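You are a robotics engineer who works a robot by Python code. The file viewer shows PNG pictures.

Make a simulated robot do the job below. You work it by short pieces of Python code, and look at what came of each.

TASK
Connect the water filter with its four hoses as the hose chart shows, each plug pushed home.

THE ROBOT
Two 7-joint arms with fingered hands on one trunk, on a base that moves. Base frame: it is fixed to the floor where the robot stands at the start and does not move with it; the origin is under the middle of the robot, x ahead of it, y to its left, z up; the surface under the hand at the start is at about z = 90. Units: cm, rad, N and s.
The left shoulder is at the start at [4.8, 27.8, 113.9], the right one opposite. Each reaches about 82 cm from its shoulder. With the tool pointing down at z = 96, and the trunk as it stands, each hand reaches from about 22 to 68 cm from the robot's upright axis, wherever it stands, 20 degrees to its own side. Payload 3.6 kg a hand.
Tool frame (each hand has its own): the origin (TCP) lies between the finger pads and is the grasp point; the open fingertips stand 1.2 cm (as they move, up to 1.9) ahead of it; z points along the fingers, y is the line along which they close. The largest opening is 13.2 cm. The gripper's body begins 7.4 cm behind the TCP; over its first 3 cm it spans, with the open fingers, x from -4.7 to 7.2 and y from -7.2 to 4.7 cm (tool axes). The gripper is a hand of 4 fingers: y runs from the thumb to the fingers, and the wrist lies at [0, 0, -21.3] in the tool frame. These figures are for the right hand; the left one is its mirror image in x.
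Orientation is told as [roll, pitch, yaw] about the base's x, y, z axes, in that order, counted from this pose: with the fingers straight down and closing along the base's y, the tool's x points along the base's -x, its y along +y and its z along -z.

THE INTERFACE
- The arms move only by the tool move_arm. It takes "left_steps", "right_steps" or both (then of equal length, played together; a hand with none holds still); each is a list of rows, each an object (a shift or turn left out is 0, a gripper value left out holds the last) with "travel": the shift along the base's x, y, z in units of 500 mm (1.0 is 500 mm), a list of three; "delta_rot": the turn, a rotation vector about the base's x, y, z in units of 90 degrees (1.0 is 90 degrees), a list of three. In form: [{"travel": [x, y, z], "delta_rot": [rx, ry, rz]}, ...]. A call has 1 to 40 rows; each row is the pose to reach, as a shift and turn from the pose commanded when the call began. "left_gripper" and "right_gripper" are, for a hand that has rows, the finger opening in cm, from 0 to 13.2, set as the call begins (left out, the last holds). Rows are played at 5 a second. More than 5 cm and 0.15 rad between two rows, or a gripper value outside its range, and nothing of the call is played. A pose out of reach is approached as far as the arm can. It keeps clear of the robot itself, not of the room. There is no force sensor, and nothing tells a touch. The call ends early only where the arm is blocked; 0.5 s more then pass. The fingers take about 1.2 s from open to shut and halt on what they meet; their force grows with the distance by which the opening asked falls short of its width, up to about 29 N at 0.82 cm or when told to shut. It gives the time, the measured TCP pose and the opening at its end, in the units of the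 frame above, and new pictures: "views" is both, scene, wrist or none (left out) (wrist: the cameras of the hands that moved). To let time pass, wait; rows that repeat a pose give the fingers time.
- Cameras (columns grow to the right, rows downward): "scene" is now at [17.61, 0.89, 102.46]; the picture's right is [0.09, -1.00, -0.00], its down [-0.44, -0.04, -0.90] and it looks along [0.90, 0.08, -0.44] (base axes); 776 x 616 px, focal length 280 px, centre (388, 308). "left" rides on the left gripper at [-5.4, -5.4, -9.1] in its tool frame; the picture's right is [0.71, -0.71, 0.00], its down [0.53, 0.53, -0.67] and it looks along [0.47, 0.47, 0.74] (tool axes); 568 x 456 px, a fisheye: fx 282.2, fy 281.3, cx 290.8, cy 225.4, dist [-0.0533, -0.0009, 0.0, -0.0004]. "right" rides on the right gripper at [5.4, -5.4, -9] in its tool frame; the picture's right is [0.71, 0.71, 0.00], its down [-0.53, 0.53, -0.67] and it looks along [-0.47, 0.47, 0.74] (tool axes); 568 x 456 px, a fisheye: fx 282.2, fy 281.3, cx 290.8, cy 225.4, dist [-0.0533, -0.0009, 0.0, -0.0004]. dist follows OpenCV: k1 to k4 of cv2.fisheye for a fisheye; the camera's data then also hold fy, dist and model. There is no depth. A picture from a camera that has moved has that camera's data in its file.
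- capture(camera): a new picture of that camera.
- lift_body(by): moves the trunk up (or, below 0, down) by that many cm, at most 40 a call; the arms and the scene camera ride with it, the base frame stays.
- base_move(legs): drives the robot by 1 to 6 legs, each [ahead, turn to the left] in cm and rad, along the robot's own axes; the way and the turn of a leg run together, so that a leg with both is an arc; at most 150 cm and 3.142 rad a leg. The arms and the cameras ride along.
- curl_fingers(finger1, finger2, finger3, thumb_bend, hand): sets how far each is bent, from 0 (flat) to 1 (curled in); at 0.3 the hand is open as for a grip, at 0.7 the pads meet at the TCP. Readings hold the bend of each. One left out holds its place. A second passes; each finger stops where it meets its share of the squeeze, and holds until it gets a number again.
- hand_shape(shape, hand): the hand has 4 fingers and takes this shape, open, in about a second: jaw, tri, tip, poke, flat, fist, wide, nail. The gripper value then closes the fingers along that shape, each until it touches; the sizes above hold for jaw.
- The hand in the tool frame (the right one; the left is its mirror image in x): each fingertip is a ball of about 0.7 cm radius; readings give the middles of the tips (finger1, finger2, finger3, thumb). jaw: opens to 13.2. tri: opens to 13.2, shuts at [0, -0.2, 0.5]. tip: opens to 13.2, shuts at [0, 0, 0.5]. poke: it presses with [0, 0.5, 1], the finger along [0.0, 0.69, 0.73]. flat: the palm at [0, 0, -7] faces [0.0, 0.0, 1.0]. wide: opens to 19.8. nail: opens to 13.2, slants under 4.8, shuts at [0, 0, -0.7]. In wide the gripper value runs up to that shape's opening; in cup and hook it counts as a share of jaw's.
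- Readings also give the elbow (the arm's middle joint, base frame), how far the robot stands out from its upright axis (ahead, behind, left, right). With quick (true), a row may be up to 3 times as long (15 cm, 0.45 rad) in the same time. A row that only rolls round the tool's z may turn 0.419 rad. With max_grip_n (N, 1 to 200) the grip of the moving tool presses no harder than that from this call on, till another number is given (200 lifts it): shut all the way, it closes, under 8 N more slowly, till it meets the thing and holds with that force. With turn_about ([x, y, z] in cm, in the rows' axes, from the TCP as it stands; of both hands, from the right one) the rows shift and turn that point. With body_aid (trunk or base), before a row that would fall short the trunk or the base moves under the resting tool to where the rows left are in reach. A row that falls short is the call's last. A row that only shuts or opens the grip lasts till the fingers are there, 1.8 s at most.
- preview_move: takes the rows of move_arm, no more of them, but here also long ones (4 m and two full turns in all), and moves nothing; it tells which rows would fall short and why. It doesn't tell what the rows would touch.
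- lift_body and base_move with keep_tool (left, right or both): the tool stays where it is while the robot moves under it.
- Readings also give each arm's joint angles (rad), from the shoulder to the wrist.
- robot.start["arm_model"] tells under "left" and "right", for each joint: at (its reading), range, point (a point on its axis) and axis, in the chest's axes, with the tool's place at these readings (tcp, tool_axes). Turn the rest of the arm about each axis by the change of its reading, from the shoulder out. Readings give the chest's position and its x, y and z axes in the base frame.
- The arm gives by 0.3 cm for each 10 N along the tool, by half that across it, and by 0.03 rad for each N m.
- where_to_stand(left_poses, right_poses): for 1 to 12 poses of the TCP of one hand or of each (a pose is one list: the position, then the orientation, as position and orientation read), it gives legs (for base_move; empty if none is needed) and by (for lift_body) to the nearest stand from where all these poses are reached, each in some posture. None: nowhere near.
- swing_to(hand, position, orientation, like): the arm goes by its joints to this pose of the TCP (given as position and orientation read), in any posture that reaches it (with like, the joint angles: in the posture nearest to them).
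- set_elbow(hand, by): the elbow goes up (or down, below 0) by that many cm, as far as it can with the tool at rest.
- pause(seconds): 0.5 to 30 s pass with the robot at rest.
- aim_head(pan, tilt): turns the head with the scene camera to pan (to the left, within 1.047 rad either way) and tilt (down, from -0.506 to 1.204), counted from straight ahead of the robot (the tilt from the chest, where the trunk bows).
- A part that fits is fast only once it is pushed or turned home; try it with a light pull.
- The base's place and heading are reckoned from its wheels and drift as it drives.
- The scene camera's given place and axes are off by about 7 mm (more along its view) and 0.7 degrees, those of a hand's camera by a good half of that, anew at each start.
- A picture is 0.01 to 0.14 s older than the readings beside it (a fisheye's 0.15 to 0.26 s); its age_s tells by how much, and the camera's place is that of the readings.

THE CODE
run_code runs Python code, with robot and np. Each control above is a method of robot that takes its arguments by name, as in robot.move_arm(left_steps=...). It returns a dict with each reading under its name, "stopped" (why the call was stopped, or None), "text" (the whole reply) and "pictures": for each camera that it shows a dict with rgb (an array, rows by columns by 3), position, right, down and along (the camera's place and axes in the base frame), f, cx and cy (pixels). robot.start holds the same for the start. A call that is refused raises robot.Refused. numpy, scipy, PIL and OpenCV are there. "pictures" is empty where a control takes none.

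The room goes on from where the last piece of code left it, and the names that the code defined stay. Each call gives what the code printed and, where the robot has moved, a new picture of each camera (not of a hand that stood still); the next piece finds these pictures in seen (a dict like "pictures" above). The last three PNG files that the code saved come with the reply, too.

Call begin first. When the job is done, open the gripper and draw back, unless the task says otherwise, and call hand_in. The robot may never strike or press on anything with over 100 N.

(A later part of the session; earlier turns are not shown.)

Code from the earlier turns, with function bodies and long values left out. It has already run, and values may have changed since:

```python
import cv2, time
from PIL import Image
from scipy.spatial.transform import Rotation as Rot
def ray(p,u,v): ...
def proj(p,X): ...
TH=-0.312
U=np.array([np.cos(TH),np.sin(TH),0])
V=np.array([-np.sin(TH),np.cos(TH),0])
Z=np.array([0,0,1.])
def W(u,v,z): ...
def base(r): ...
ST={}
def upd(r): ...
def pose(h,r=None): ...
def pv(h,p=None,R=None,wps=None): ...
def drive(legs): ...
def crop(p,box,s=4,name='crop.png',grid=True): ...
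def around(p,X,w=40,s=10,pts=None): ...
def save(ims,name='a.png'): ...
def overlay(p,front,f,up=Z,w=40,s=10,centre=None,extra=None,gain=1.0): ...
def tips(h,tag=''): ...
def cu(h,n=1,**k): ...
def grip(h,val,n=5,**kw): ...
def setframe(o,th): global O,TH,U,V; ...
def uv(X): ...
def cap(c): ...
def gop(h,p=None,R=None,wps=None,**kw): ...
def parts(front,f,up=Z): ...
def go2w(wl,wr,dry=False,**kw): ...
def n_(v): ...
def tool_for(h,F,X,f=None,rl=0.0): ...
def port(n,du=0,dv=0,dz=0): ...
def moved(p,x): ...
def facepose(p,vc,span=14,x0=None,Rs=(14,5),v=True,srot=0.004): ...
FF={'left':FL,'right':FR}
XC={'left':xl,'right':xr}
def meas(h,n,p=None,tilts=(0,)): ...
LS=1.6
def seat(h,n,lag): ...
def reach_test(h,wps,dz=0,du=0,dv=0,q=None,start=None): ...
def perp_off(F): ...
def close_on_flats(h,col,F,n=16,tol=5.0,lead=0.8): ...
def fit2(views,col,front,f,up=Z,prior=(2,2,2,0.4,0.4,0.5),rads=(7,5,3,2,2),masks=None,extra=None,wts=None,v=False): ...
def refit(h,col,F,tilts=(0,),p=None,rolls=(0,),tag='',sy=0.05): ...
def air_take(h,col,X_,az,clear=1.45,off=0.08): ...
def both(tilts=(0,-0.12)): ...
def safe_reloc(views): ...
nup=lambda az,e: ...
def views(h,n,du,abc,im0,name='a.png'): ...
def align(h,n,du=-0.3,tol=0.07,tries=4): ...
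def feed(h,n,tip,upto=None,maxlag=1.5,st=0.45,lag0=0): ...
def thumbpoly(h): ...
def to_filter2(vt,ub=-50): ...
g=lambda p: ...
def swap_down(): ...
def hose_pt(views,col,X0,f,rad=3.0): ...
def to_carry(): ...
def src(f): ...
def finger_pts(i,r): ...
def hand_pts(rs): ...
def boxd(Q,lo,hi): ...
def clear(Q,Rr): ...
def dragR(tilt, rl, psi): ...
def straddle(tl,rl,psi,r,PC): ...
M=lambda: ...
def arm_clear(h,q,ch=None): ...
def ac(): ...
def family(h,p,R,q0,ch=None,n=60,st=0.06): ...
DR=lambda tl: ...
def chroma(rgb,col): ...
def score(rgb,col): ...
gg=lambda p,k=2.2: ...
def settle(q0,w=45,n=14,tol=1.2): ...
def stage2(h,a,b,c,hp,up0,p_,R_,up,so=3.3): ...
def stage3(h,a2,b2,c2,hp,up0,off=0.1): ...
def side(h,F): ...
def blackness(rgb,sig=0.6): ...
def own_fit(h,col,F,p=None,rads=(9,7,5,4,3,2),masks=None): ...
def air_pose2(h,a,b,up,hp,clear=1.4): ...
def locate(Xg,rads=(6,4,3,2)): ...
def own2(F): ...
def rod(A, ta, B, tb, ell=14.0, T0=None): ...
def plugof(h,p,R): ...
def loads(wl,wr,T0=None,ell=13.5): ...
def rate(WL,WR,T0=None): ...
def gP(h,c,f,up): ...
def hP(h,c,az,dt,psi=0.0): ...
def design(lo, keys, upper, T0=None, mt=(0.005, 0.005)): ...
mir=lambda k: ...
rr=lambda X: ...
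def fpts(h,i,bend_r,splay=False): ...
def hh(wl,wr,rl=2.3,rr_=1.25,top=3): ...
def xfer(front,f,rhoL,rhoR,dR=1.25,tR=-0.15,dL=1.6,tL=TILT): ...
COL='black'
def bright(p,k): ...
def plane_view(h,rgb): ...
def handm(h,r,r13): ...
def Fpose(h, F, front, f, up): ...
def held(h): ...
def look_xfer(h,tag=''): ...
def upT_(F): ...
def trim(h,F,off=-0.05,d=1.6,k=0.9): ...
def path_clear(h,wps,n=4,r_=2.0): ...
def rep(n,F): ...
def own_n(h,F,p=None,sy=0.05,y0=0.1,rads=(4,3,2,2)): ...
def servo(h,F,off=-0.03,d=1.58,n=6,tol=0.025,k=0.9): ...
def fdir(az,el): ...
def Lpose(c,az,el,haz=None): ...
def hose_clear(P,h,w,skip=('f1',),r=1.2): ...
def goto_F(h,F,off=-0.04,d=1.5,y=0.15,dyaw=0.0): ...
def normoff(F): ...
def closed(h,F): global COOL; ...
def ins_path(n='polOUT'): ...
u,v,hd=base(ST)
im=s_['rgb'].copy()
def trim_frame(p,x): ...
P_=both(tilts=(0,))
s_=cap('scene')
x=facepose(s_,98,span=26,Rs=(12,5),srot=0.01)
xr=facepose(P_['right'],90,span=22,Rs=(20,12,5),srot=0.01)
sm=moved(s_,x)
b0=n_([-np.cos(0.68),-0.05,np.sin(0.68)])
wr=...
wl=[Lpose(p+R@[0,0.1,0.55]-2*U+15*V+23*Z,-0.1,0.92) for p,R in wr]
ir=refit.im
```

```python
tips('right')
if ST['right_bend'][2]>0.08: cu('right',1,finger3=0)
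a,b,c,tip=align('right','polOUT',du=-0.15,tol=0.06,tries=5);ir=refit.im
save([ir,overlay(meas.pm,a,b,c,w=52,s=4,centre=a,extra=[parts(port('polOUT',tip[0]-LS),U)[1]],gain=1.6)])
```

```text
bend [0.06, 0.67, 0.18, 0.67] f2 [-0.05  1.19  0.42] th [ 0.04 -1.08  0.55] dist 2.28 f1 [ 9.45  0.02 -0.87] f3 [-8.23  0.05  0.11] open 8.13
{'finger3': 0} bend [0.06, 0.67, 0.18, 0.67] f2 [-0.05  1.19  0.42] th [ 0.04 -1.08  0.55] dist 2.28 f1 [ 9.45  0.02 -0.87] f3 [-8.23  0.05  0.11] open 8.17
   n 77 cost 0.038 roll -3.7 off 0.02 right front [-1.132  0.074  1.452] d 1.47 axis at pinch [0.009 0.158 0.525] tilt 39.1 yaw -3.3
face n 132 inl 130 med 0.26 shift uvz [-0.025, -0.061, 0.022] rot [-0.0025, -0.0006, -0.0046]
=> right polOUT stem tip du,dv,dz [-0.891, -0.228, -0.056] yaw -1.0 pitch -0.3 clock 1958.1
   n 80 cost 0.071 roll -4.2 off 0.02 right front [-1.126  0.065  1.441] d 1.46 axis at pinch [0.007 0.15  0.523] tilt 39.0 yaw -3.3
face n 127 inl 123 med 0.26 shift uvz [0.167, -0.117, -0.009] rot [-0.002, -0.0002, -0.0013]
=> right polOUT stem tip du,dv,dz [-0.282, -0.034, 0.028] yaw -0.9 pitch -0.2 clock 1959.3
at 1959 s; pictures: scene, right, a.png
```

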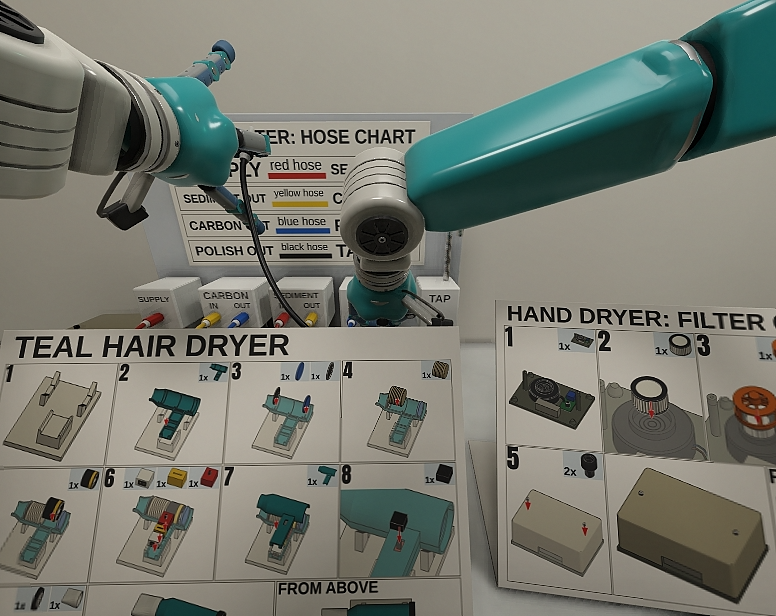

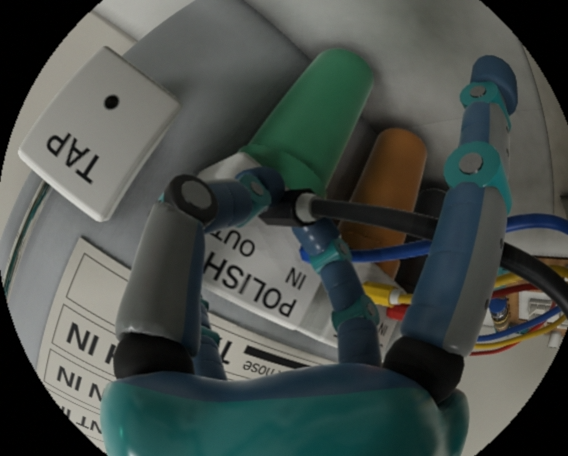

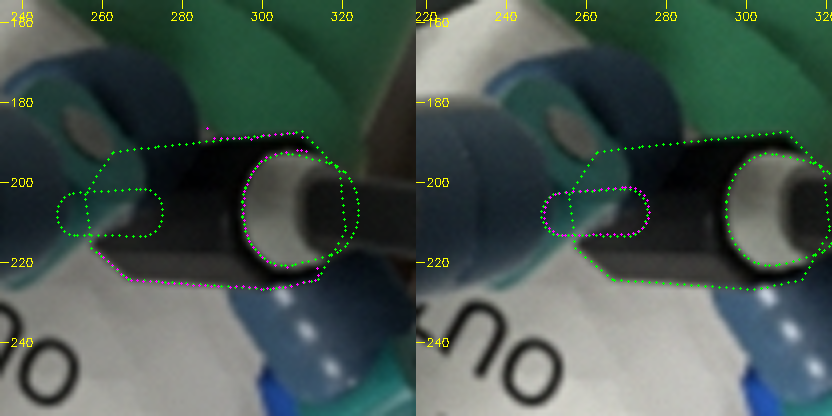

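```python
r=upd(robot.curl_fingers(hand='right',finger3=0.08));tips('right');print(r['text'][:400])
if ST['right_bend'][2]>0.14:
    r=upd(robot.curl_fingers(hand='right',finger3=0.0));tips('right')
t,R=pose('right');print(uv(t+R@np.array(ST['right_fingertips'][2])))
l_=cap('left');X=t+R@np.array(ST['right_fingertips'][2]);save([around(l_,X,52,5,[X,W(uv(X)[0],uv(X)[1],114.5)])])
```

```text
bend [0.0, 0.67, 0.18, 0.67] f2 [-0.05  1.19  0.42] th [ 0.04 -1.08  0.55] dist 2.28 f1 [ 9.91 -0.06 -1.18] f3 [-8.23  0.05  0.11] open 8.59
clock: 1960.8
left_position: [89.09, 58.02, 133.12]
left_orientation: [-3.109, 1.523, -0.396]
left_opening: 1.15
left_shape: tip
left_bend: [0.17, 0.67, 0.18, 0.66]
left_fingertips: [[-8.55, 0.06, -0.01], [0.03, 1.2, 0.49], [8.34, -0.03, 0.18], [-0.03, -1.03, 0.47]]
left_joint angles: [1.826, 0.934, -1.993, 2.22, -0.105, -1.491, 0.642]
left_elbow: [73.49, 89.62, 149.13]
right_position: [87.07, 42.
 bend [0.0, 0.67, 0.18, 0.67] f2 [-0.05  1.19  0.42] th [ 0.04 -1.08  0.55] dist 2.28 f1 [ 9.91 -0.06 -1.18] f3 [-8.44  0.02  0.08] open 8.59
[ 37.029  86.003 115.658]
at 1962 s; pictures: scene, right, a.png
```

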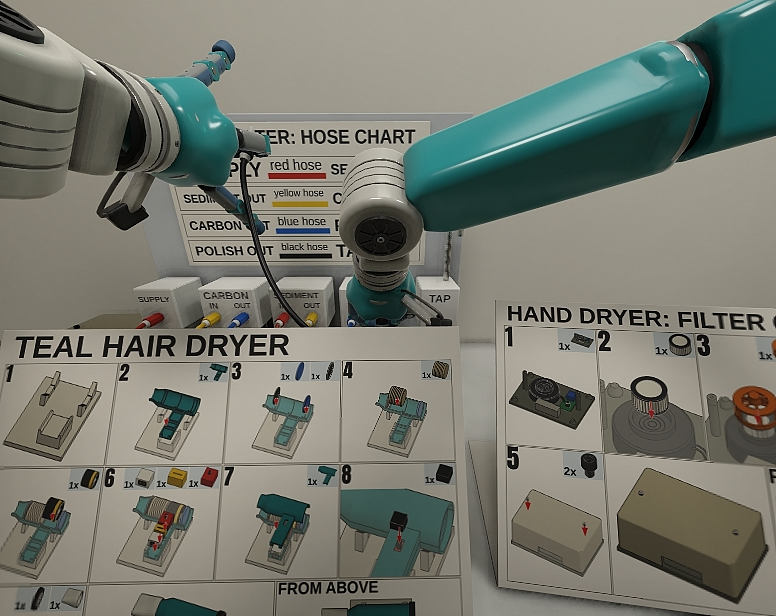

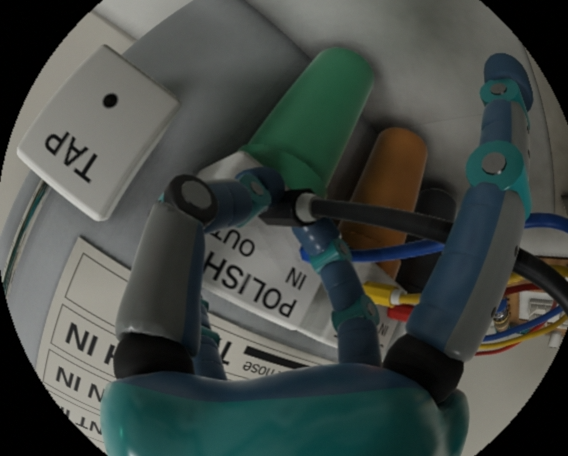

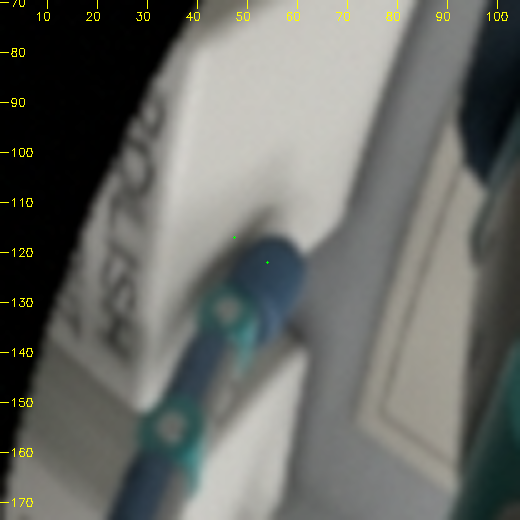

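```python
a,b,c,tip=align('right','polOUT',du=-0.15,tol=0.06,tries=3)
assert np.hypot(tip[1],tip[2])<0.09
a,b,c,tip,lag=feed('right','polOUT',tip)
ir=refit.im;FF['left']=refit('left',COL,FF['left']);save([refit.im,ir]);print(tip,lag)
```

```text
n 79 cost 0.045 roll -5.0 off 0.02 right front [-1.125  0.076  1.44 ] d 1.46 axis at pinch [0.008 0.154 0.523] tilt 39.0 yaw -3.1
face n 127 inl 123 med 0.26 shift uvz [0.166, -0.127, -0.082] rot [-0.0038, -0.0009, -0.0008]
=> right polOUT stem tip du,dv,dz [-0.162, 0.064, 0.013] yaw -0.7 pitch -0.1 clock 1961.7
   n 81 cost 0.042 roll -5.1 off 0.02 right front [-1.133  0.07   1.446] d 1.47 axis at pinch [0.008 0.154 0.524] tilt 38.9 yaw -3.3
face n 128 inl 123 med 0.25 shift uvz [0.193, -0.183, -0.021] rot [-0.0033, -0.0007, -0.0025]
=> right polOUT stem tip du,dv,dz [-0.246, -0.043, -0.005] yaw -0.9 pitch -0.1 clock 1962.7
   n 81 cost 0.039 roll -5.7 off 0.02 right front [-1.128  0.08   1.45 ] d 1.47 axis at pinch [0.008 0.159 0.524] tilt 39.2 yaw -3.1
face n 129 inl 123 med 0.27 shift uvz [0.066, -0.091, -0.006] rot [-0.0028, -0.0007, -0.0006]
=> right polOUT stem tip du,dv,dz [0.312, 0.101, 0.045] yaw -0.7 pitch -0.4 clock 1964.1
   cmd 0.25 lag -0.06
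   n 79 cost 0.031 roll -5.5 off 0.02 right front [-1.114  0.111  1.417] d 1.44 axis at pinch [0.006 0.159 0.516] tilt 38.8 yaw -1.9
face n 131 inl 127 med 0.28 shift uvz [0.071, -0.168, 0.04] rot [-0.0007, -0.0001, -0.0034]
=> right polOUT stem tip du,dv,dz [0.588, 0.09, -0.071] yaw 0.5 pitch -0.0 clock 1965.2
   cmd 0.70 lag 0.11
   n 82 cost 0.048 roll -7.0 off 0.01 right front [-1.076  0.12   1.441] d 1.43 axis at pinch [0.004 0.163 0.513] tilt 40.7 yaw -1.7
face n 127 inl 125 med 0.27 shift uvz [0.094, 0.018, 0.033] rot [-0.0033, -0.001, -0.0041]
=> right polOUT stem tip du,dv,dz [0.964, 0.094, -0.079] yaw 0.7 pitch -1.9 clock 1966.5
   cmd 1.15 lag 0.19
   n 79 cost 0.039 roll -6.3 off 0.01 right front [-1.051  0.114  1.408] d 1.39 axis at pinch [0.003 0.156 0.511] tilt 40.4 yaw -1.7
face n 128 inl 125 med 0.26 shift uvz [0.134, -0.075, -0.049] rot [-0.0037, -0.0011, -0.0039]
=> right polOUT stem tip du,dv,dz [1.163, 0.097, -0.064] yaw 0.8 pitch -1.3 clock 1967.7
   cmd 1.50 lag 0.34
   n 82 cost 0.052 roll -6.5 off 0.02 right front [-1.012  0.1    1.385] d 1.34 axis at pinch [0.007 0.154 0.518] tilt 40.4 yaw -2.3
face n 127 inl 126 med 0.30 shift uvz [0.015, -0.107, 0.066] rot [-0.0039, -0.0012, -0.0077]
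=> right polOUT stem tip du,dv,dz [1.276, 0.102, -0.073] yaw 0.2 pitch -1.5 clock 1968.8
   cmd 1.85 lag 0.57
   n 83 cost 0.048 roll -5.7 off 0.02 right front [-0.987  0.114  1.359] d 1.30 axis at pinch [0.009 0.158 0.519] tilt 40.2 yaw -1.9
face n 126 inl 125 med 0.31 shift uvz [0.087, -0.023, -0.049] rot [-0.0029, -0.0008, -0.0064]
=> right polOUT stem tip du,dv,dz [1.346, 0.096, -0.071] yaw 0.8 pitch -1.5 clock 1969.8
   cmd 2.20 lag 0.85
   n 70 cost 0.046 roll -6.1 off -0.01 right front [-0.965  0.114  1.291] d 1.25 axis at pinch [-0.006  0.141  0.497] tilt 39.6 yaw -1.3
face n 128 inl 126 med 0.31 shift uvz [0.059, -0.018, -0.099] rot [-0.0032, -0.001, -0.0066]
=> right polOUT stem tip du,dv,dz [1.729, 0.104, -0.057] yaw 1.4 pitch -0.8 clock 1971.2
   cmd 2.55 lag 0.82
CLICK
 n 78 cost 0.174 roll -20.1 off 0.02 left front [1.265 0.073 1.601] d 1.67 axis at pinch [-0.013  0.115  0.52 ] tilt 40.2 yaw -1.4
[ 1.729  0.104 -0.057] 0.8211609368802217
at 1971 s; pictures: scene, right, a.png
```

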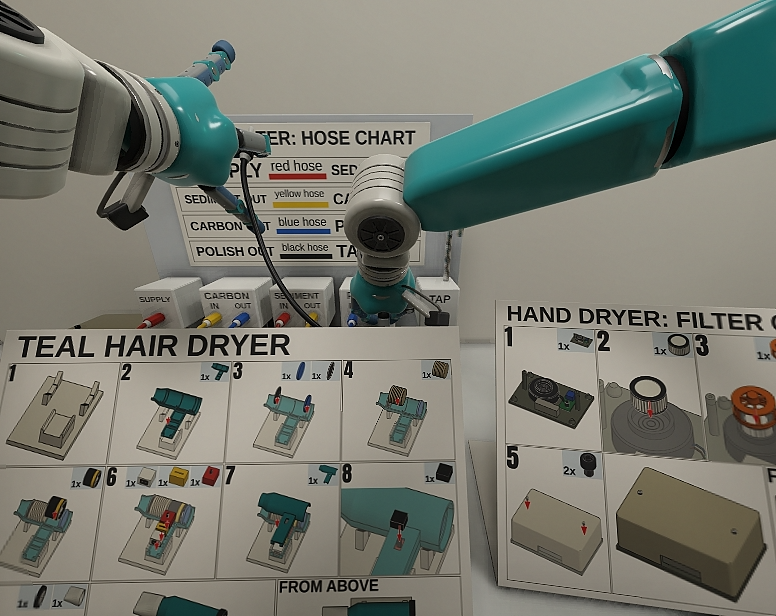

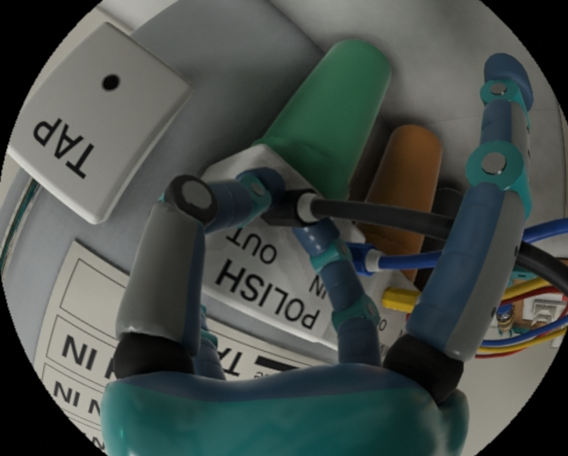

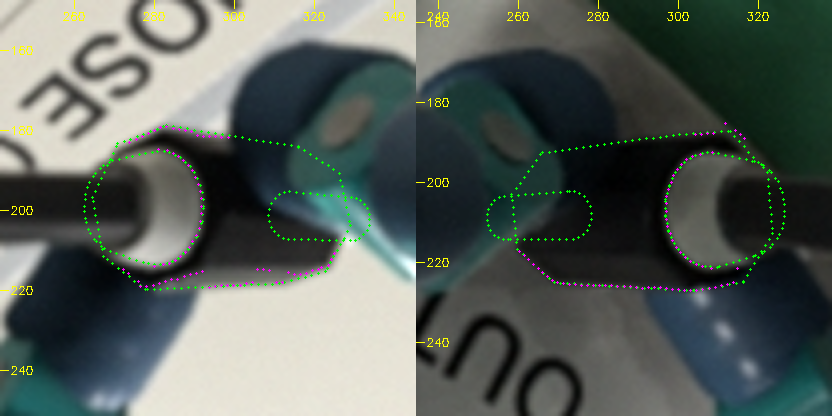

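```python
d_=seat('right','polOUT',lag-0.1)
ir=refit.im;FF['left']=refit('left',COL,FF['left']);save([refit.im,ir]);print(normoff(FF['left']))
```

```text
moved [-0.199, -0.037, -0.01] f2 [-0.05, 1.19, 0.42] th [0.04, -1.08, 0.55] None
   n 74 cost 0.043 roll -4.3 off 0.00 right front [-1.013  0.108  1.319] d 1.30 axis at pinch [-0.002  0.159  0.508] tilt 38.7 yaw -2.2
face n 127 inl 125 med 0.33 shift uvz [0.058, -0.012, -0.095] rot [-0.0032, -0.001, -0.0065]
=> right polOUT stem tip du,dv,dz [1.803, 0.084, -0.058] yaw 0.4 pitch 0.1 clock 1972.1
moved [-0.167, -0.1, 0.01] f2 [-0.07, 1.27, 0.53] th [0.04, -1.08, 0.55] None
   n 71 cost 0.043 roll -5.7 off 0.01 right front [-1.085  0.175  1.417] d 1.42 axis at pinch [0.004 0.192 0.508] tilt 39.9 yaw -0.7
face n 127 inl 125 med 0.31 shift uvz [-0.057, -0.055, -0.021] rot [-0.0028, -0.0008, -0.0057]
=> right polOUT stem tip du,dv,dz [1.712, 0.08, -0.044] yaw 1.8 pitch -0.5 clock 1973.5
moved [0.06, 0.01, 0.0] f2 [-0.07, 1.27, 0.53] th [0.04, -1.08, 0.55] None
SEAT polOUT pushed 1.80 pulled 1.71
 n 78 cost 0.142 roll -15.1 off 0.05 left front [1.287 0.074 1.67 ] d 1.73 axis at pinch [-0.029  0.14   0.543] tilt 40.6 yaw -2.2
0.027417455029990875
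at 1975 s; pictures: scene, a.png
```

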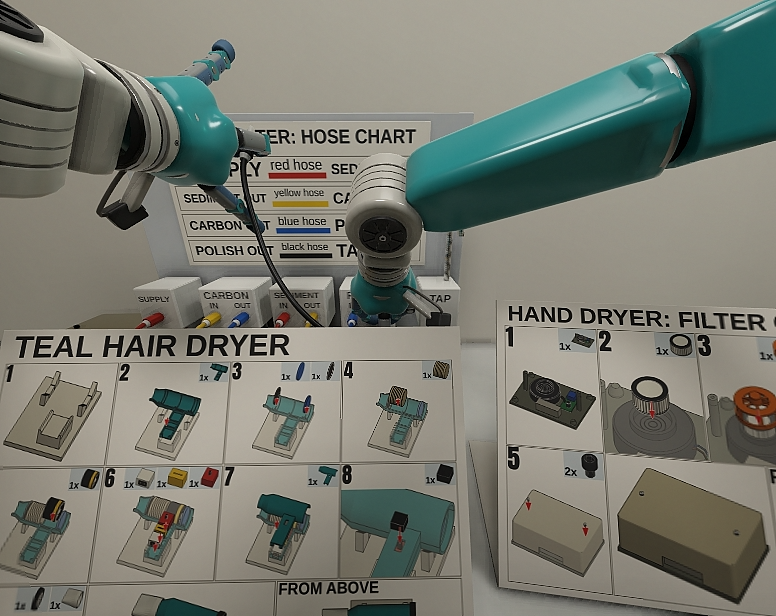

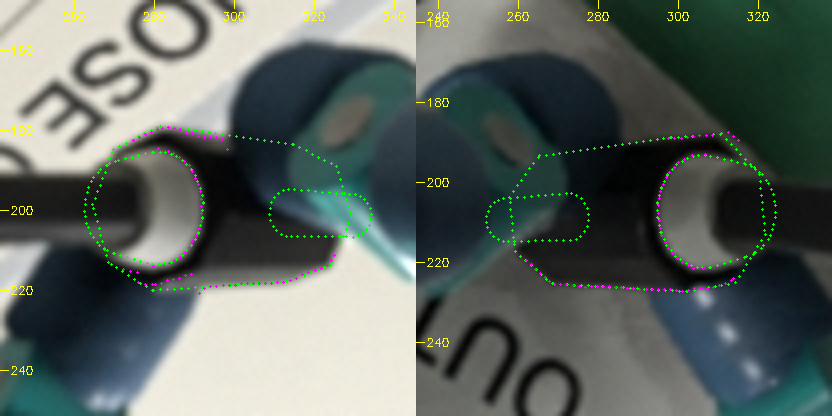

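```python
wA=pose('right')
p,R=pose('right')
wps=[(p-1.0*U+2*Z,R),(p-2.5*U+8*Z-0.5*V,R),(p-5*U+18*Z-2*V,R),(p-12*U+26*Z-14*V,R),(p-16*U+28*Z-30*V,R)]
for w in wps: print(hh(pose('left'),w,1.2,2.0,1),end='')
reach_test('right',wps)
cu('right',1,finger2=0.61,thumb_bend=0.6)
gop('right',wps=wps[:2],step=2.5,v=False)
r1=cap('right')
gop('right',wps=wps[2:],step=3.5)
FF['left']=refit('left',COL,FF['left']);print(normoff(FF['left']))
save([bright(r1,1.5)['rgb']],'b.png');save([refit.im])
```

```text
[(7.43, 'palm', 'wrist')][(7.8, 'palm', 'wrist')][(7.86, 'f2', 'f2')][(21.14, 'f2', 'f2')][(37.64, 'f2', 'f2')]dz 0 du 0 dv 0 [(0.0, 0.68), (0.0, 0.73), (0.001, 0.61), (0.0, 0.46), (0.0, 0.25)] [ 1.687  1.554 -1.13   2.266  1.501 -1.371 -0.457] elbow [-11.354  30.113 150.027]
{'finger2': 0.61, 'thumb_bend': 0.6} bend [0.0, 0.61, 0.08, 0.6] f2 [-0.04  2.2   0.51] th [-0.03 -2.25  0.48] dist 4.45 f1 [ 9.91 -0.06 -1.18] f3 [-9.29 -0.02 -0.59] open 8.77
right uvz [ 16.37   55.604 138.48 ] rpy [-0.005 -0.681  0.061] q [ 1.684  1.553 -1.117  2.262  1.51  -1.377 -0.468] elb [-11.626  30.315 149.76 ] stop None
 n 79 cost 0.154 roll -15.8 off 0.04 left front [1.275 0.063 1.653] d 1.71 axis at pinch [-0.025  0.13   0.536] tilt 40.7 yaw -2.3
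0.025375731996947096
at 1981 s; pictures: scene, right, b.png, a.png
```

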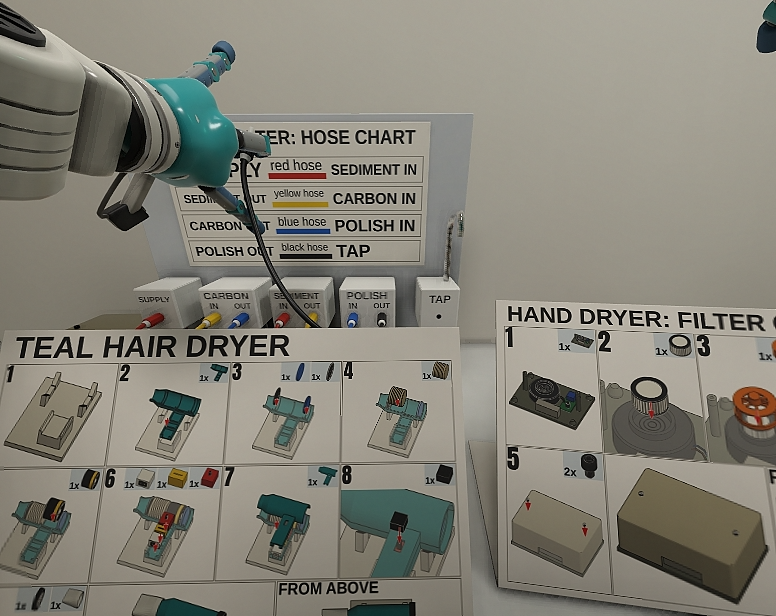

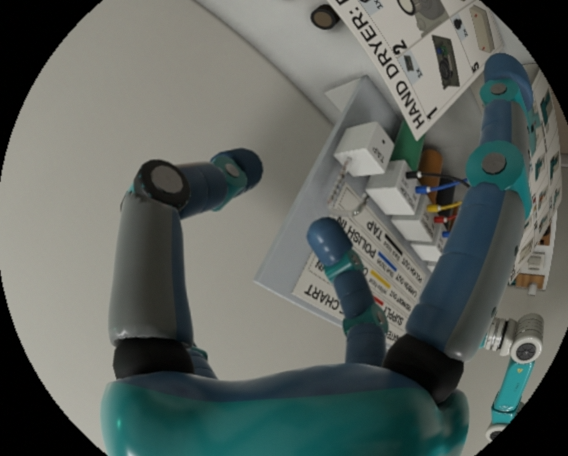

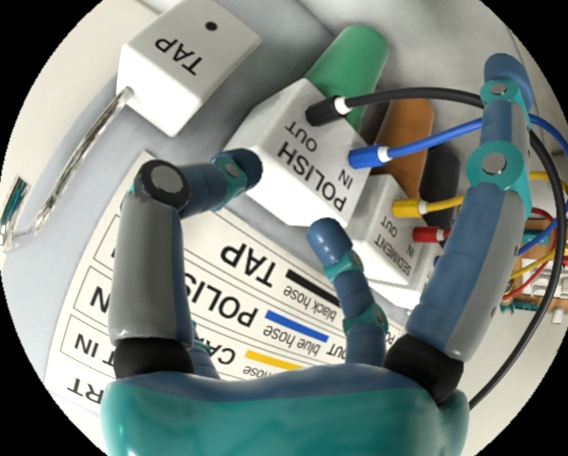

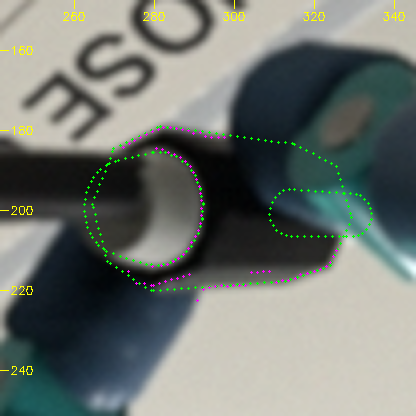

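```python
s_=cap('scene');sm=moved(s_,facepose(s_,98,span=26,x0=XC['scene'],Rs=(8,4),srot=0.01,v=False))
o,d=ray(sm,497,585);b1BL=uv(o+d*(90.3-o[2])/d[2]);o,d=ray(sm,775,307);b1T2=uv(o+d*(116.55-o[2])/d[2]);print(b1BL,b1T2)
def seg(A,B,n=30): return np.array([W(*(np.array(A)+(np.array(B)-np.array(A))*s)) for s in np.linspace(0,1,n)])
b1TL=np.array([23.4,71.8,116.55])
OB={'b1':(np.vstack([seg(b1TL+(b1T2-b1TL)*s,b1BL+(b1T2-b1TL)*s,40) for s in np.linspace(0,0.6,16)]),0.3),
 'b2':(np.vstack([seg((15.7,v,116.6),(0.5,v,90.3),40) for v in np.arange(77.8,112,1.0)]),0.3),
 'spout':(np.vstack([seg((37.8,74.7,114.5),(37.8,74.7,124.8),15),[W(34.6+3.2*np.cos(t_),74.6,124.8+3.2*np.sin(t_)) for t_ in np.linspace(0,np.pi,14)],seg((31.4,74.5,124.8),(31.4,74.5,123),4)]),0.55),
 'heads':(np.vstack([seg((u,73,114.5),(u,92.5,114.5),30) for u in np.arange(34,41.5,0.6)]+[seg((34,73,z),(34,92.5,z),30) for z in np.arange(106,114.5,0.6)]),0.0),
 'panel':(np.vstack([seg((41.3,70,z),(41.3,110,z),40) for z in np.arange(114,141,1.0)]),0.0),
 'plugA':(seg((30.8,85.6,110),(34,85.6,110),6),0.75)}
def clear(h,w,r=1.2,r13=9.6,top=3):
    A=handm(h,r,r13);out=[]
    for k,(pts,rad) in A.items():
        X=pts@w[1].T+w[0]
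        for n,(O,ro) in OB.items(): out.append((np.linalg.norm(X[:,None]-O[None],axis=2).min()-rad-ro,k,n))
    return [(round(float(d),1),a,b) for d,a,b in sorted(out)[:top]]
wAA=gP('right',port('polOUT',-1.6),U,Z)
def LT(du,dv,dz,az,el,rl):
    return tool_for('left',FF['left'],port('tap',du,dv,dz),nup(az,el),rl)
for rl in(-0.17,0.17):
    w=LT(-2.6,0,0,0,0,rl);print(rl,uv(w[0]-10*w[1][:,2]),clear('left',w))
```

```text
[ 8.853 73.184 90.3  ] [ 20.853  41.904 116.55 ]
-0.17 [ 22.847  78.086 117.868] [(1.3, 'cam', 'b2'), (1.5, 'palm', 'b1'), (1.5, 'f2', 'b1')]
0.17 [ 22.847  75.377 118.004] [(-0.6, 'palm', 'b1'), (0.2, 'cam', 'b2'), (0.4, 'f2', 'b1')]
at 1981 s; pictures: none, as the robot has not moved
```

```python
keys=[(-5.5,17,21.5,-0.1,0.85,0),(-5.5,10,19,-0.15,0.7,-0.05),(-5,5.5,14,-0.15,0.5,-0.12),(-3.8,3,8,-0.12,0.28,-0.2),(-2.9,1.2,3.5,-0.06,0.1,-0.2),(-2.6,0,0,0,0,-0.19),(0,0,0,0,0,-0.19)]
T0=None;WLT=[]
for k in keys:
    w=LT(*k);WLT.append(w);o,T0,P,sp=loads(w,wAA,T0);Q=np.array([uv(X) for X in P])
    A=handm('left',1.2,9.9);Pl=(P-w[0])@w[1];f1=A['f1'][0];dd=np.linalg.norm(Pl[:,None]-f1[None],axis=2);i=np.unravel_index(dd.argmin(),dd.shape)[0]
    print(k,'L',o[0].round(3),'umin %.1f zmin %.1f'%(Q[:,0].min(),Q[:,2].min()),'b2 gap %.1f'%(np.linalg.norm(P[:,None]-OB['b2'][0][None],axis=2).min()),'f1 y %.1f'%Pl[i,1],hose_clear(P,'left',w))
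    print('    ',clear('left',w))
reach_test('left',WLT);print(pv('left',wps=WLT))
```

```text
(-5.5, 17, 21.5, -0.1, 0.85, 0) L [ 0.04   0.014 -0.006] umin 16.6 zmin 109.4 b2 gap 1.1 f1 y 0.1 (3.0, 'palm')
     [(5.4, 'cam', 'b2'), (8.8, 'f1', 'b2'), (9.5, 'palm', 'b2')]
(-5.5, 10, 19, -0.15, 0.7, -0.05) L [ 0.066 -0.007 -0.01 ] umin 14.9 zmin 108.6 b2 gap 0.3 f1 y 0.2 (2.8, 'palm')
     [(4.4, 'cam', 'b2'), (6.9, 'f1', 'b2'), (8.4, 'palm', 'b2')]
(-5, 5.5, 14, -0.15, 0.5, -0.12) L [ 0.059 -0.049 -0.01 ] umin 14.0 zmin 107.2 b2 gap 0.1 f1 y 0.6 (2.9, 'palm')
     [(1.7, 'cam', 'b2'), (4.5, 'f1', 'b2'), (5.7, 'palm', 'b2')]
(-3.8, 3, 8, -0.12, 0.28, -0.2) L [ 0.014 -0.091 -0.005] umin 14.2 zmin 105.9 b2 gap 2.0 f1 y 0.9 (3.5, 'palm')
     [(-0.5, 'cam', 'b2'), (3.5, 'palm', 'b2'), (3.8, 'f1', 'b2')]
(-2.9, 1.2, 3.5, -0.06, 0.1, -0.2) L [-0.048 -0.094  0.004] umin 14.6 zmin 105.8 b2 gap 3.8 f1 y 0.8 (4.1, 'palm')
     [(0.3, 'cam', 'b2'), (2.9, 'f2', 'b1'), (3.4, 'neck', 'b2')]
(-2.6, 0, 0, 0, 0, -0.19) L [-0.084 -0.072  0.01 ] umin 14.7 zmin 105.6 b2 gap 4.6 f1 y 0.4 (4.3, 'cam')
     [(1.4, 'cam', 'b2'), (1.6, 'palm', 'b1'), (1.6, 'f2', 'b1')]
(0, 0, 0, 0, 0, -0.19) L [-0.095 -0.089  0.011] umin 15.9 zmin 105.7 b2 gap 5.7 f1 y 0.7 (3.1, 'cam')
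     [(0.9, 'th', 'heads'), (1.0, 'f2', 'heads'), (1.6, 'f3', 'spout')]
dz 0 du 0 dv 0 [(0.001, 0.31), (0.001, 0.4), (0.001, 0.52), (0.001, 0.67), (0.001, 0.68), (0.001, 0.57), (0.0, 0.54)] [ 1.62   0.138 -1.743  1.119  0.968 -0.87   0.16 ] elbow [  6.725 104.25  137.489]
every row is in reach
left fingertips at the last pose, as now bent (base frame): [[79.1, 34.8, 104.9], [85.3, 32.2, 110.2], [91.7, 32.2, 115.7], [86.1, 34.3, 109.8]]
at 1981 s; pictures: scene
```

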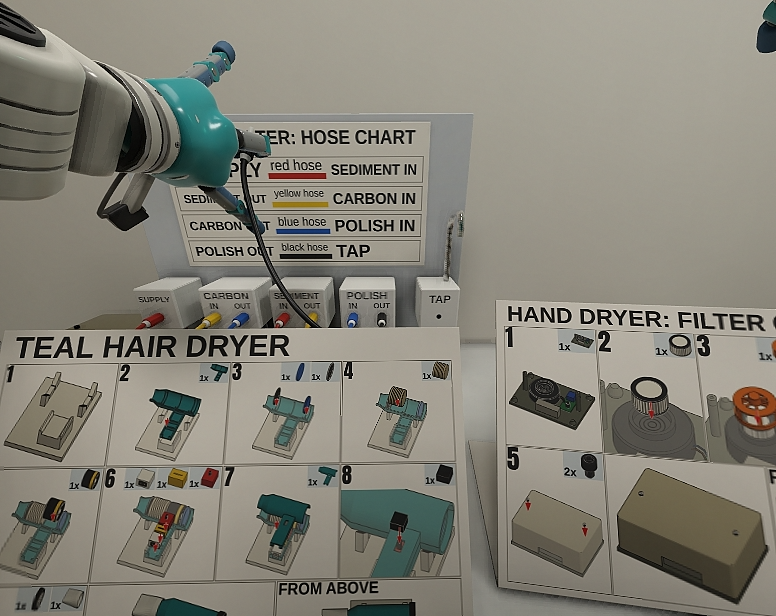

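```python
keys=[(-3.8,17,21.5,-0.1,0.68,0),(-3.2,10,19,-0.05,0.42,-0.05),(-2.8,5.5,14,0.0,0.24,-0.1),(-2.5,3,8,0.05,0.13,-0.15),(-2.4,1.2,3.5,0.03,0.06,-0.17),(-2.4,0,0,0,0,-0.17)]
def check(keys):
    T0=None;Wl=[]
    for k in keys:
        w=LT(*k);Wl.append(w);o,T0,P,sp=loads(w,wAA,T0);Q=np.array([uv(X) for X in P])
        print(k,'L',o[0].round(3),'umin %.1f zmin %.1f'%(Q[:,0].min(),Q[:,2].min()),'b2 gap %.1f'%(np.linalg.norm(P[:,None]-OB['b2'][0][None],axis=2).min()),clear('left',w))
    return Wl
WLT=check(keys)
grip('left',0.0,2,max_grip_n=16)
cu('left',1,finger1=0,finger3=0)
if max(ST['left_bend'][0],ST['left_bend'][2])>0.1: cu('left',1,finger1=0,finger3=0)
COOL=0.5;FF['left']=refit('left',COL,FF['left']);i1=refit.im;print(normoff(FF['left']))
COOL=0.9;F_=refit('left',COL,FF['left']);save([i1,refit.im,crop(gg(refit.p,1.6),(240,150,344,254),4,None)])
```

```text
(-3.8, 17, 21.5, -0.1, 0.68, 0) L [ 0.015  0.007 -0.004] umin 17.0 zmin 109.7 b2 gap 1.6 [(7.6, 'cam', 'b2'), (9.6, 'f1', 'b2'), (10.0, 'f1', 'heads')]
(-3.2, 10, 19, -0.05, 0.42, -0.05) L [ 0.02  -0.002 -0.006] umin 15.5 zmin 109.4 b2 gap 0.4 [(7.9, 'f1', 'b2'), (8.1, 'cam', 'b2'), (8.5, 'f3', 'panel')]
(-2.8, 5.5, 14, 0.0, 0.24, -0.1) L [ 0.02  -0.029 -0.007] umin 14.8 zmin 108.5 b2 gap 0.2 [(4.4, 'f2', 'spout'), (5.3, 'cam', 'b2'), (5.7, 'f1', 'b2')]
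(-2.5, 3, 8, 0.05, 0.13, -0.15) L [-0.002 -0.067 -0.004] umin 14.8 zmin 106.9 b2 gap 2.0 [(0.9, 'cam', 'b2'), (3.6, 'f2', 'spout'), (4.4, 'th', 'heads')]
(-2.4, 1.2, 3.5, 0.03, 0.06, -0.17) L [-0.049 -0.083  0.003] umin 14.8 zmin 106.2 b2 gap 3.8 [(-0.2, 'cam', 'b2'), (3.0, 'f2', 'b1'), (3.2, 'f3', 'spout')]
(-2.4, 0, 0, 0, 0, -0.17) L [-0.084 -0.075  0.009] umin 14.8 zmin 105.6 b2 gap 4.7 [(1.4, 'cam', 'b2'), (1.5, 'palm', 'b1'), (1.6, 'f2', 'b1')]
grip 0.0 bend [0.17, 0.67, 0.18, 0.66] f2 [0.03 1.2  0.49] th [-0.03 -1.03  0.47] dist 2.23 f1 [-8.55  0.06 -0.01] f3 [ 8.34 -0.03  0.18] open 1.13
{'finger1': 0, 'finger3': 0} bend [0.13, 0.67, 0.17, 0.66] f2 [0.03 1.2  0.49] th [-0.03 -1.03  0.47] dist 2.23 f1 [-8.91 -0.01 -0.25] f3 [8.39 0.02 0.  ] open 7.47
{'finger1': 0, 'finger3': 0} bend [0.05, 0.67, 0.17, 0.67] f2 [0.03 1.2  0.49] th [-0.03 -1.03  0.47] dist 2.23 f1 [-9.76  0.   -0.92] f3 [8.39 0.02 0.  ] open 8.36
 n 76 cost 0.110 roll -12.2 off 0.04 left front [1.264 0.074 1.64 ] d 1.70 axis at pinch [-0.023  0.121  0.532] tilt 40.7 yaw -1.6
0.02644899651148505
 n 77 cost 0.098 roll -12.9 off 0.03 left front [1.253 0.06  1.624] d 1.68 axis at pinch [-0.018  0.111  0.526] tilt 40.9 yaw -1.7
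at 1984 s; pictures: scene, left, a.png
```

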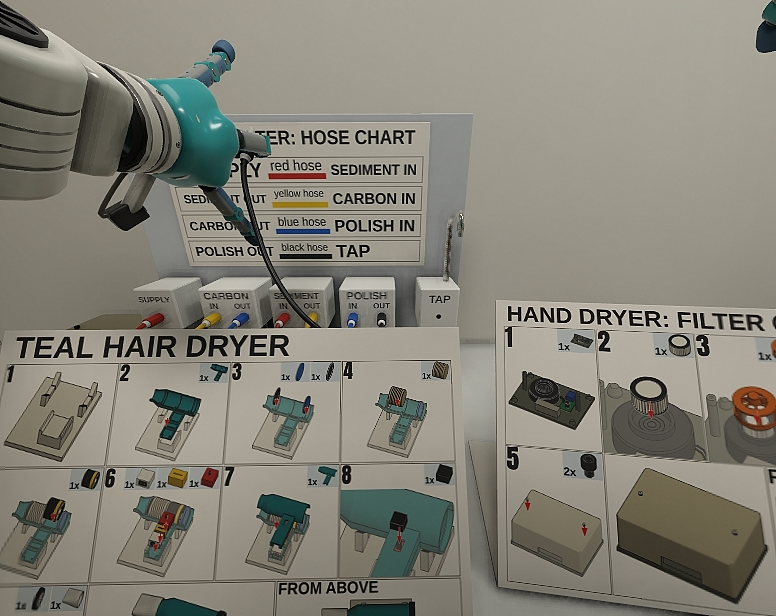

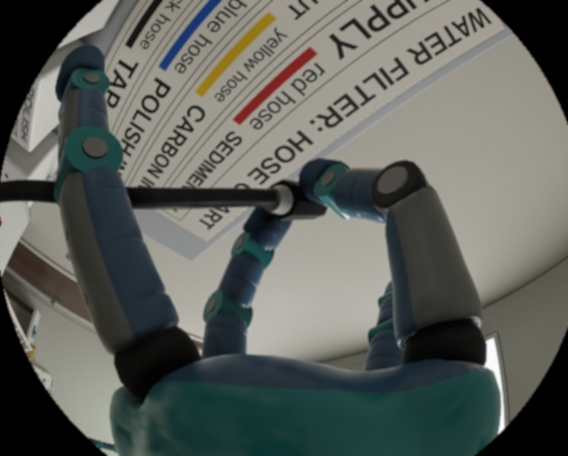

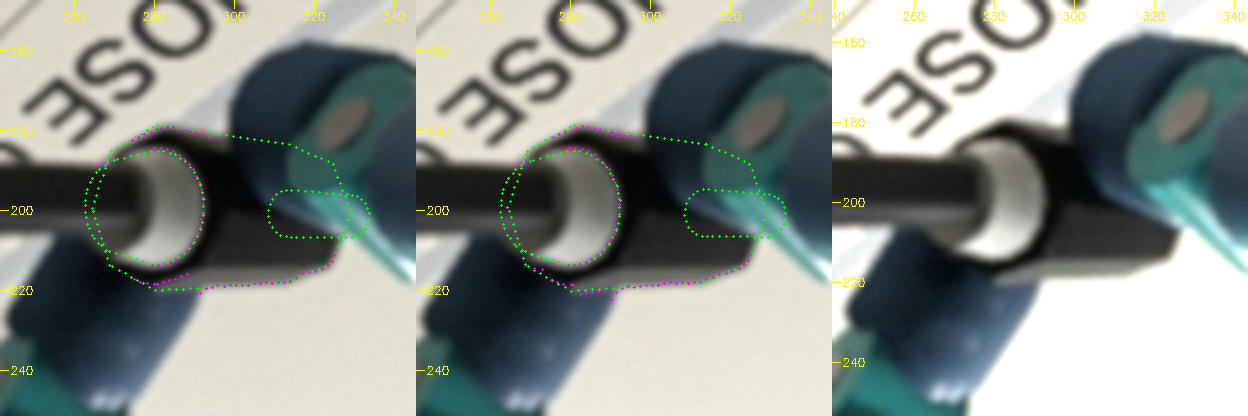

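```python
keys=[(-3.5,17,21.5,-0.1,0.66,0),(-2.8,10,19,-0.05,0.38,-0.05),(-2.4,5.5,14,-0.05,0.2,-0.1),(-2.3,3.2,8,-0.12,0.1,-0.15),(-2.25,1.6,3.5,-0.12,0.03,-0.17),(-2.4,0,0,0,0,-0.17)]
COOL=0.7;WLT=check(keys)
gop('left',wps=WLT[:3],step=2.5,rstep=0.09)
upd(robot.pause(seconds=0.5))
FF['left']=refit('left',COL,FF['left']);print(normoff(FF['left']));x=facepose(refit.p,82,span=22,Rs=(20,12,5),srot=0.01)
if x is not None: XC['left']=x
save([refit.im,crop(gg(refit.p,1.6),(240,150,344,254),4,None)])
```

```text
(-3.5, 17, 21.5, -0.1, 0.66, 0) L [ 0.013  0.008 -0.004] umin 17.1 zmin 109.8 b2 gap 1.6 [(7.8, 'cam', 'b2'), (9.8, 'f1', 'b2'), (10.0, 'f1', 'heads')]
(-2.8, 10, 19, -0.05, 0.38, -0.05) L [ 0.014 -0.001 -0.006] umin 15.7 zmin 109.5 b2 gap 0.4 [(7.7, 'f3', 'panel'), (8.1, 'f1', 'b2'), (8.7, 'cam', 'b2')]
(-2.4, 5.5, 14, -0.05, 0.2, -0.1) L [ 0.017 -0.029 -0.007] umin 15.0 zmin 108.7 b2 gap 0.6 [(4.3, 'f2', 'spout'), (5.8, 'f3', 'panel'), (6.0, 'f1', 'b2')]
(-2.3, 3.2, 8, -0.12, 0.1, -0.15) L [ 0.012 -0.079 -0.005] umin 14.6 zmin 107.0 b2 gap 1.5 [(2.1, 'cam', 'b2'), (4.0, 'f2', 'spout'), (4.1, 'th', 'heads')]
(-2.25, 1.6, 3.5, -0.12, 0.03, -0.17) L [-0.04  -0.108  0.002] umin 14.7 zmin 106.2 b2 gap 3.4 [(1.0, 'cam', 'b2'), (2.8, 'f3', 'spout'), (2.9, 'th', 'heads')]
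(-2.4, 0, 0, 0, 0, -0.17) L [-0.083 -0.073  0.009] umin 14.8 zmin 105.6 b2 gap 4.7 [(1.4, 'cam', 'b2'), (1.5, 'palm', 'b1'), (1.6, 'f2', 'b1')]
left uvz [ 29.279  81.91  123.86 ] rpy [0.158 0.903 3.17 ] q [ 1.866  0.443 -1.724  1.637  0.869 -1.084  0.302] elb [  6.409 110.959 148.21 ] stop None
 n 66 cost 0.052 roll -10.8 off 0.02 left front [1.211 0.035 1.594] d 1.63 axis at pinch [-0.009  0.076  0.513] tilt 41.5 yaw -1.4
0.030482890851642887
face n 100 inl 100 med 0.12 shift uvz [-0.008, -0.073, -0.044] rot [0.0002, 0.0001, -0.001]
at 1987 s; pictures: scene, left, a.png
```

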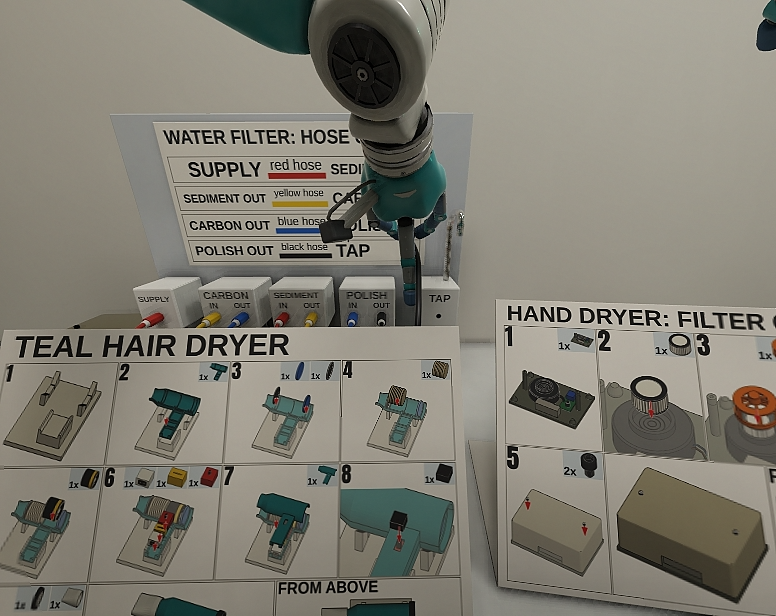

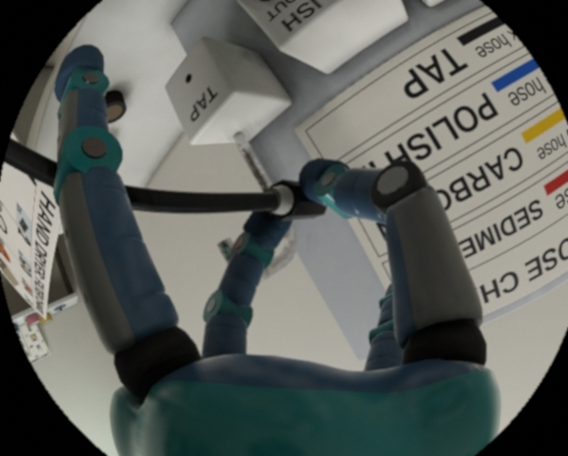

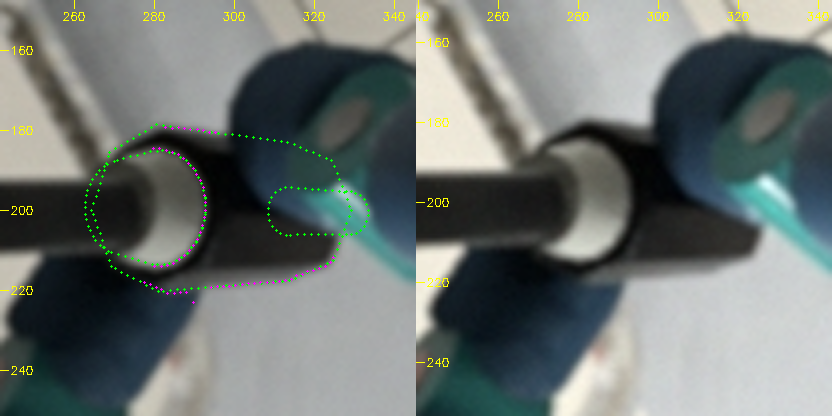

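```python
WLT=[LT(*k) for k in keys[3:]]
gop('left',wps=WLT,step=2.0,rstep=0.08)
upd(robot.pause(seconds=0.5))
a,b,c,tip=meas('left','tap');print(normoff(FF['left']))
save([refit.im,crop(gg(refit.p,1.8),(240,150,344,254),4,None),overlay(meas.pm,a,b,c,w=52,s=4,centre=a,extra=[parts(port('tap',tip[0]-LS),U)[1]],gain=1.6)])
```

```text
left uvz [ 29.486  76.78  110.48 ] rpy [0.22  0.715 3.26 ] q [ 1.642  0.152 -1.758  1.236  0.915 -0.949  0.267] elb [  6.99 104.37 138.51] stop None
   n 61 cost 0.102 roll -18.9 off 0.06 left front [ 1.27  -0.053  1.777] d 1.80 axis at pinch [-0.032  0.1    0.546] tilt 43.4 yaw -4.9
face n 99 inl 97 med 0.28 shift uvz [-0.002, -0.101, -0.031] rot [-0.0008, -0.0, -0.0006]
=> left tap stem tip du,dv,dz [-0.648, 0.084, -0.044] yaw 2.7 pitch -2.5 clock 1993.8
0.055449634418336585
at 1994 s; pictures: scene, left, a.png
```

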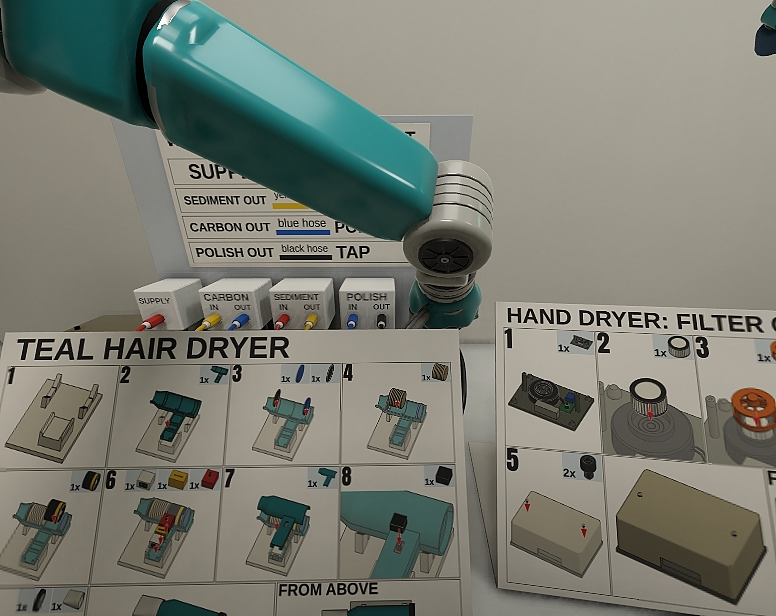

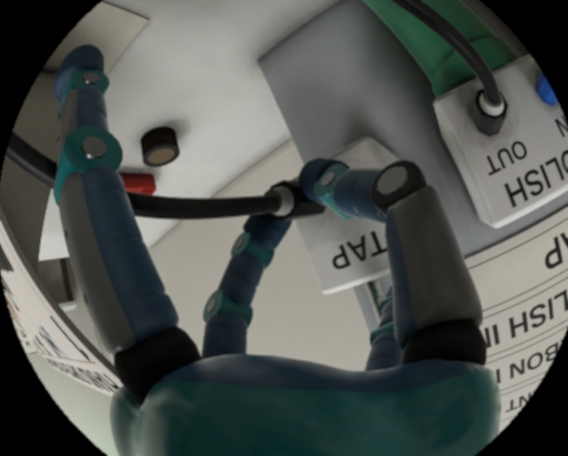

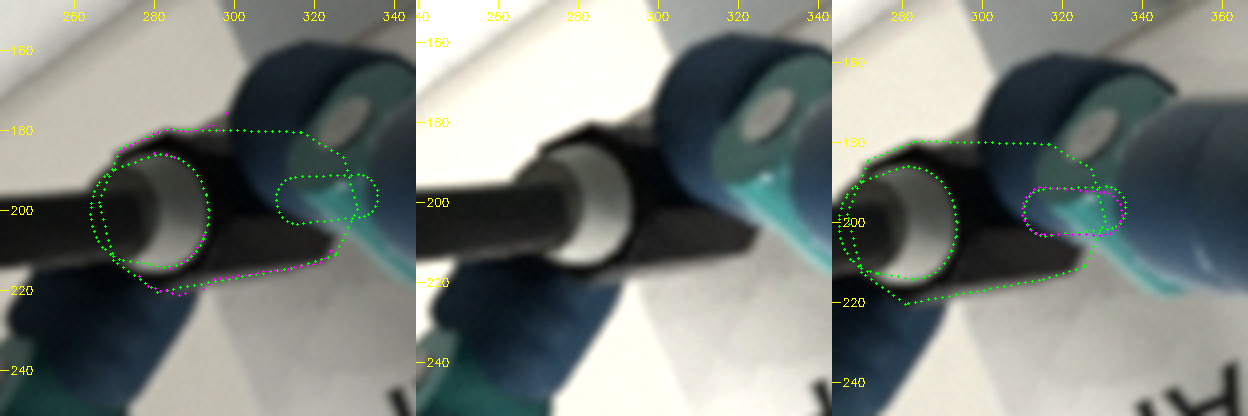

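```python
COOL=0.9
a,b,c,tip=align('left','tap',du=-0.15,tol=0.06,tries=4);i1=refit.im
print(normoff(FF['left']),fit2.cost)
save([i1,crop(gg(refit.p,1.8),(240,150,344,254),4,None)])
assert np.hypot(tip[1],tip[2])<0.09 and normoff(FF['left'])<0.13
a,b,c,tip,lag=feed('left','tap',tip,upto=0.6)
save([i1,refit.im,crop(gg(refit.p,1.8),(240,150,344,254),4,None)]);print(tip,lag,normoff(FF['left']))
```

```text
n 65 cost 0.092 roll -18.6 off 0.03 left front [1.181 0.017 1.749] d 1.72 axis at pinch [-0.021  0.098  0.527] tilt 45.5 yaw -2.7
face n 100 inl 98 med 0.29 shift uvz [-0.005, -0.122, -0.035] rot [-0.0007, -0.0, -0.0007]
=> left tap stem tip du,dv,dz [-0.733, -0.065, -0.111] yaw 0.2 pitch -4.2 clock 1993.8
   n 59 cost 0.095 roll -19.1 off 0.03 left front [1.149 0.021 1.718] d 1.67 axis at pinch [-0.017  0.093  0.522] tilt 45.7 yaw -2.4
face n 101 inl 98 med 0.29 shift uvz [-0.006, -0.248, -0.011] rot [-0.0027, -0.0006, -0.0012]
=> left tap stem tip du,dv,dz [-0.222, 0.056, 0.039] yaw -0.2 pitch 0.1 clock 1999.8
   n 59 cost 0.121 roll -20.5 off 0.04 left front [1.173 0.023 1.747] d 1.71 axis at pinch [-0.022  0.102  0.528] tilt 45.6 yaw -2.7
face n 100 inl 96 med 0.30 shift uvz [0.05, -0.178, 0.014] rot [-0.0039, -0.0011, -0.0006]
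=> left tap stem tip du,dv,dz [-0.108, -0.068, -0.054] yaw 0.0 pitch 0.1 clock 2001.8
   n 58 cost 0.120 roll -21.7 off 0.03 left front [1.166 0.018 1.73 ] d 1.69 axis at pinch [-0.019  0.095  0.525] tilt 45.5 yaw -2.6
face n 102 inl 97 med 0.32 shift uvz [0.029, -0.116, -0.06] rot [-0.0031, -0.0008, -0.0008]
=> left tap stem tip du,dv,dz [-0.13, 0.053, -0.027] yaw 0.1 pitch 0.3 clock 2003.7
0.034227825385696874 0.11970759978480171
   n 61 cost 0.069 roll -20.7 off 0.04 left front [1.186 0.022 1.76 ] d 1.73 axis at pinch [-0.026  0.108  0.533] tilt 45.4 yaw -2.8
face n 99 inl 96 med 0.28 shift uvz [-0.006, -0.166, 0.057] rot [-0.0036, -0.001, -0.0008]
=> left tap stem tip du,dv,dz [0.299, 0.059, 0.059] yaw 0.3 pitch 0.4 clock 2006.0
   cmd 0.32 lag 0.02
   n 56 cost 0.071 roll -19.4 off 0.04 left front [1.165 0.035 1.788] d 1.73 axis at pinch [-0.027  0.111  0.533] tilt 46.5 yaw -2.5
face n 97 inl 96 med 0.33 shift uvz [-0.018, -0.125, -0.081] rot [-0.0036, -0.001, -0.0011]
=> left tap stem tip du,dv,dz [0.759, -0.079, -0.064] yaw -0.2 pitch -0.6 clock 2008.2
   cmd 0.77 lag 0.01
[ 0.759 -0.079 -0.064] 0.01173254799781065 0.03566754818159343
at 2008 s; pictures: scene, left, a.png
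```

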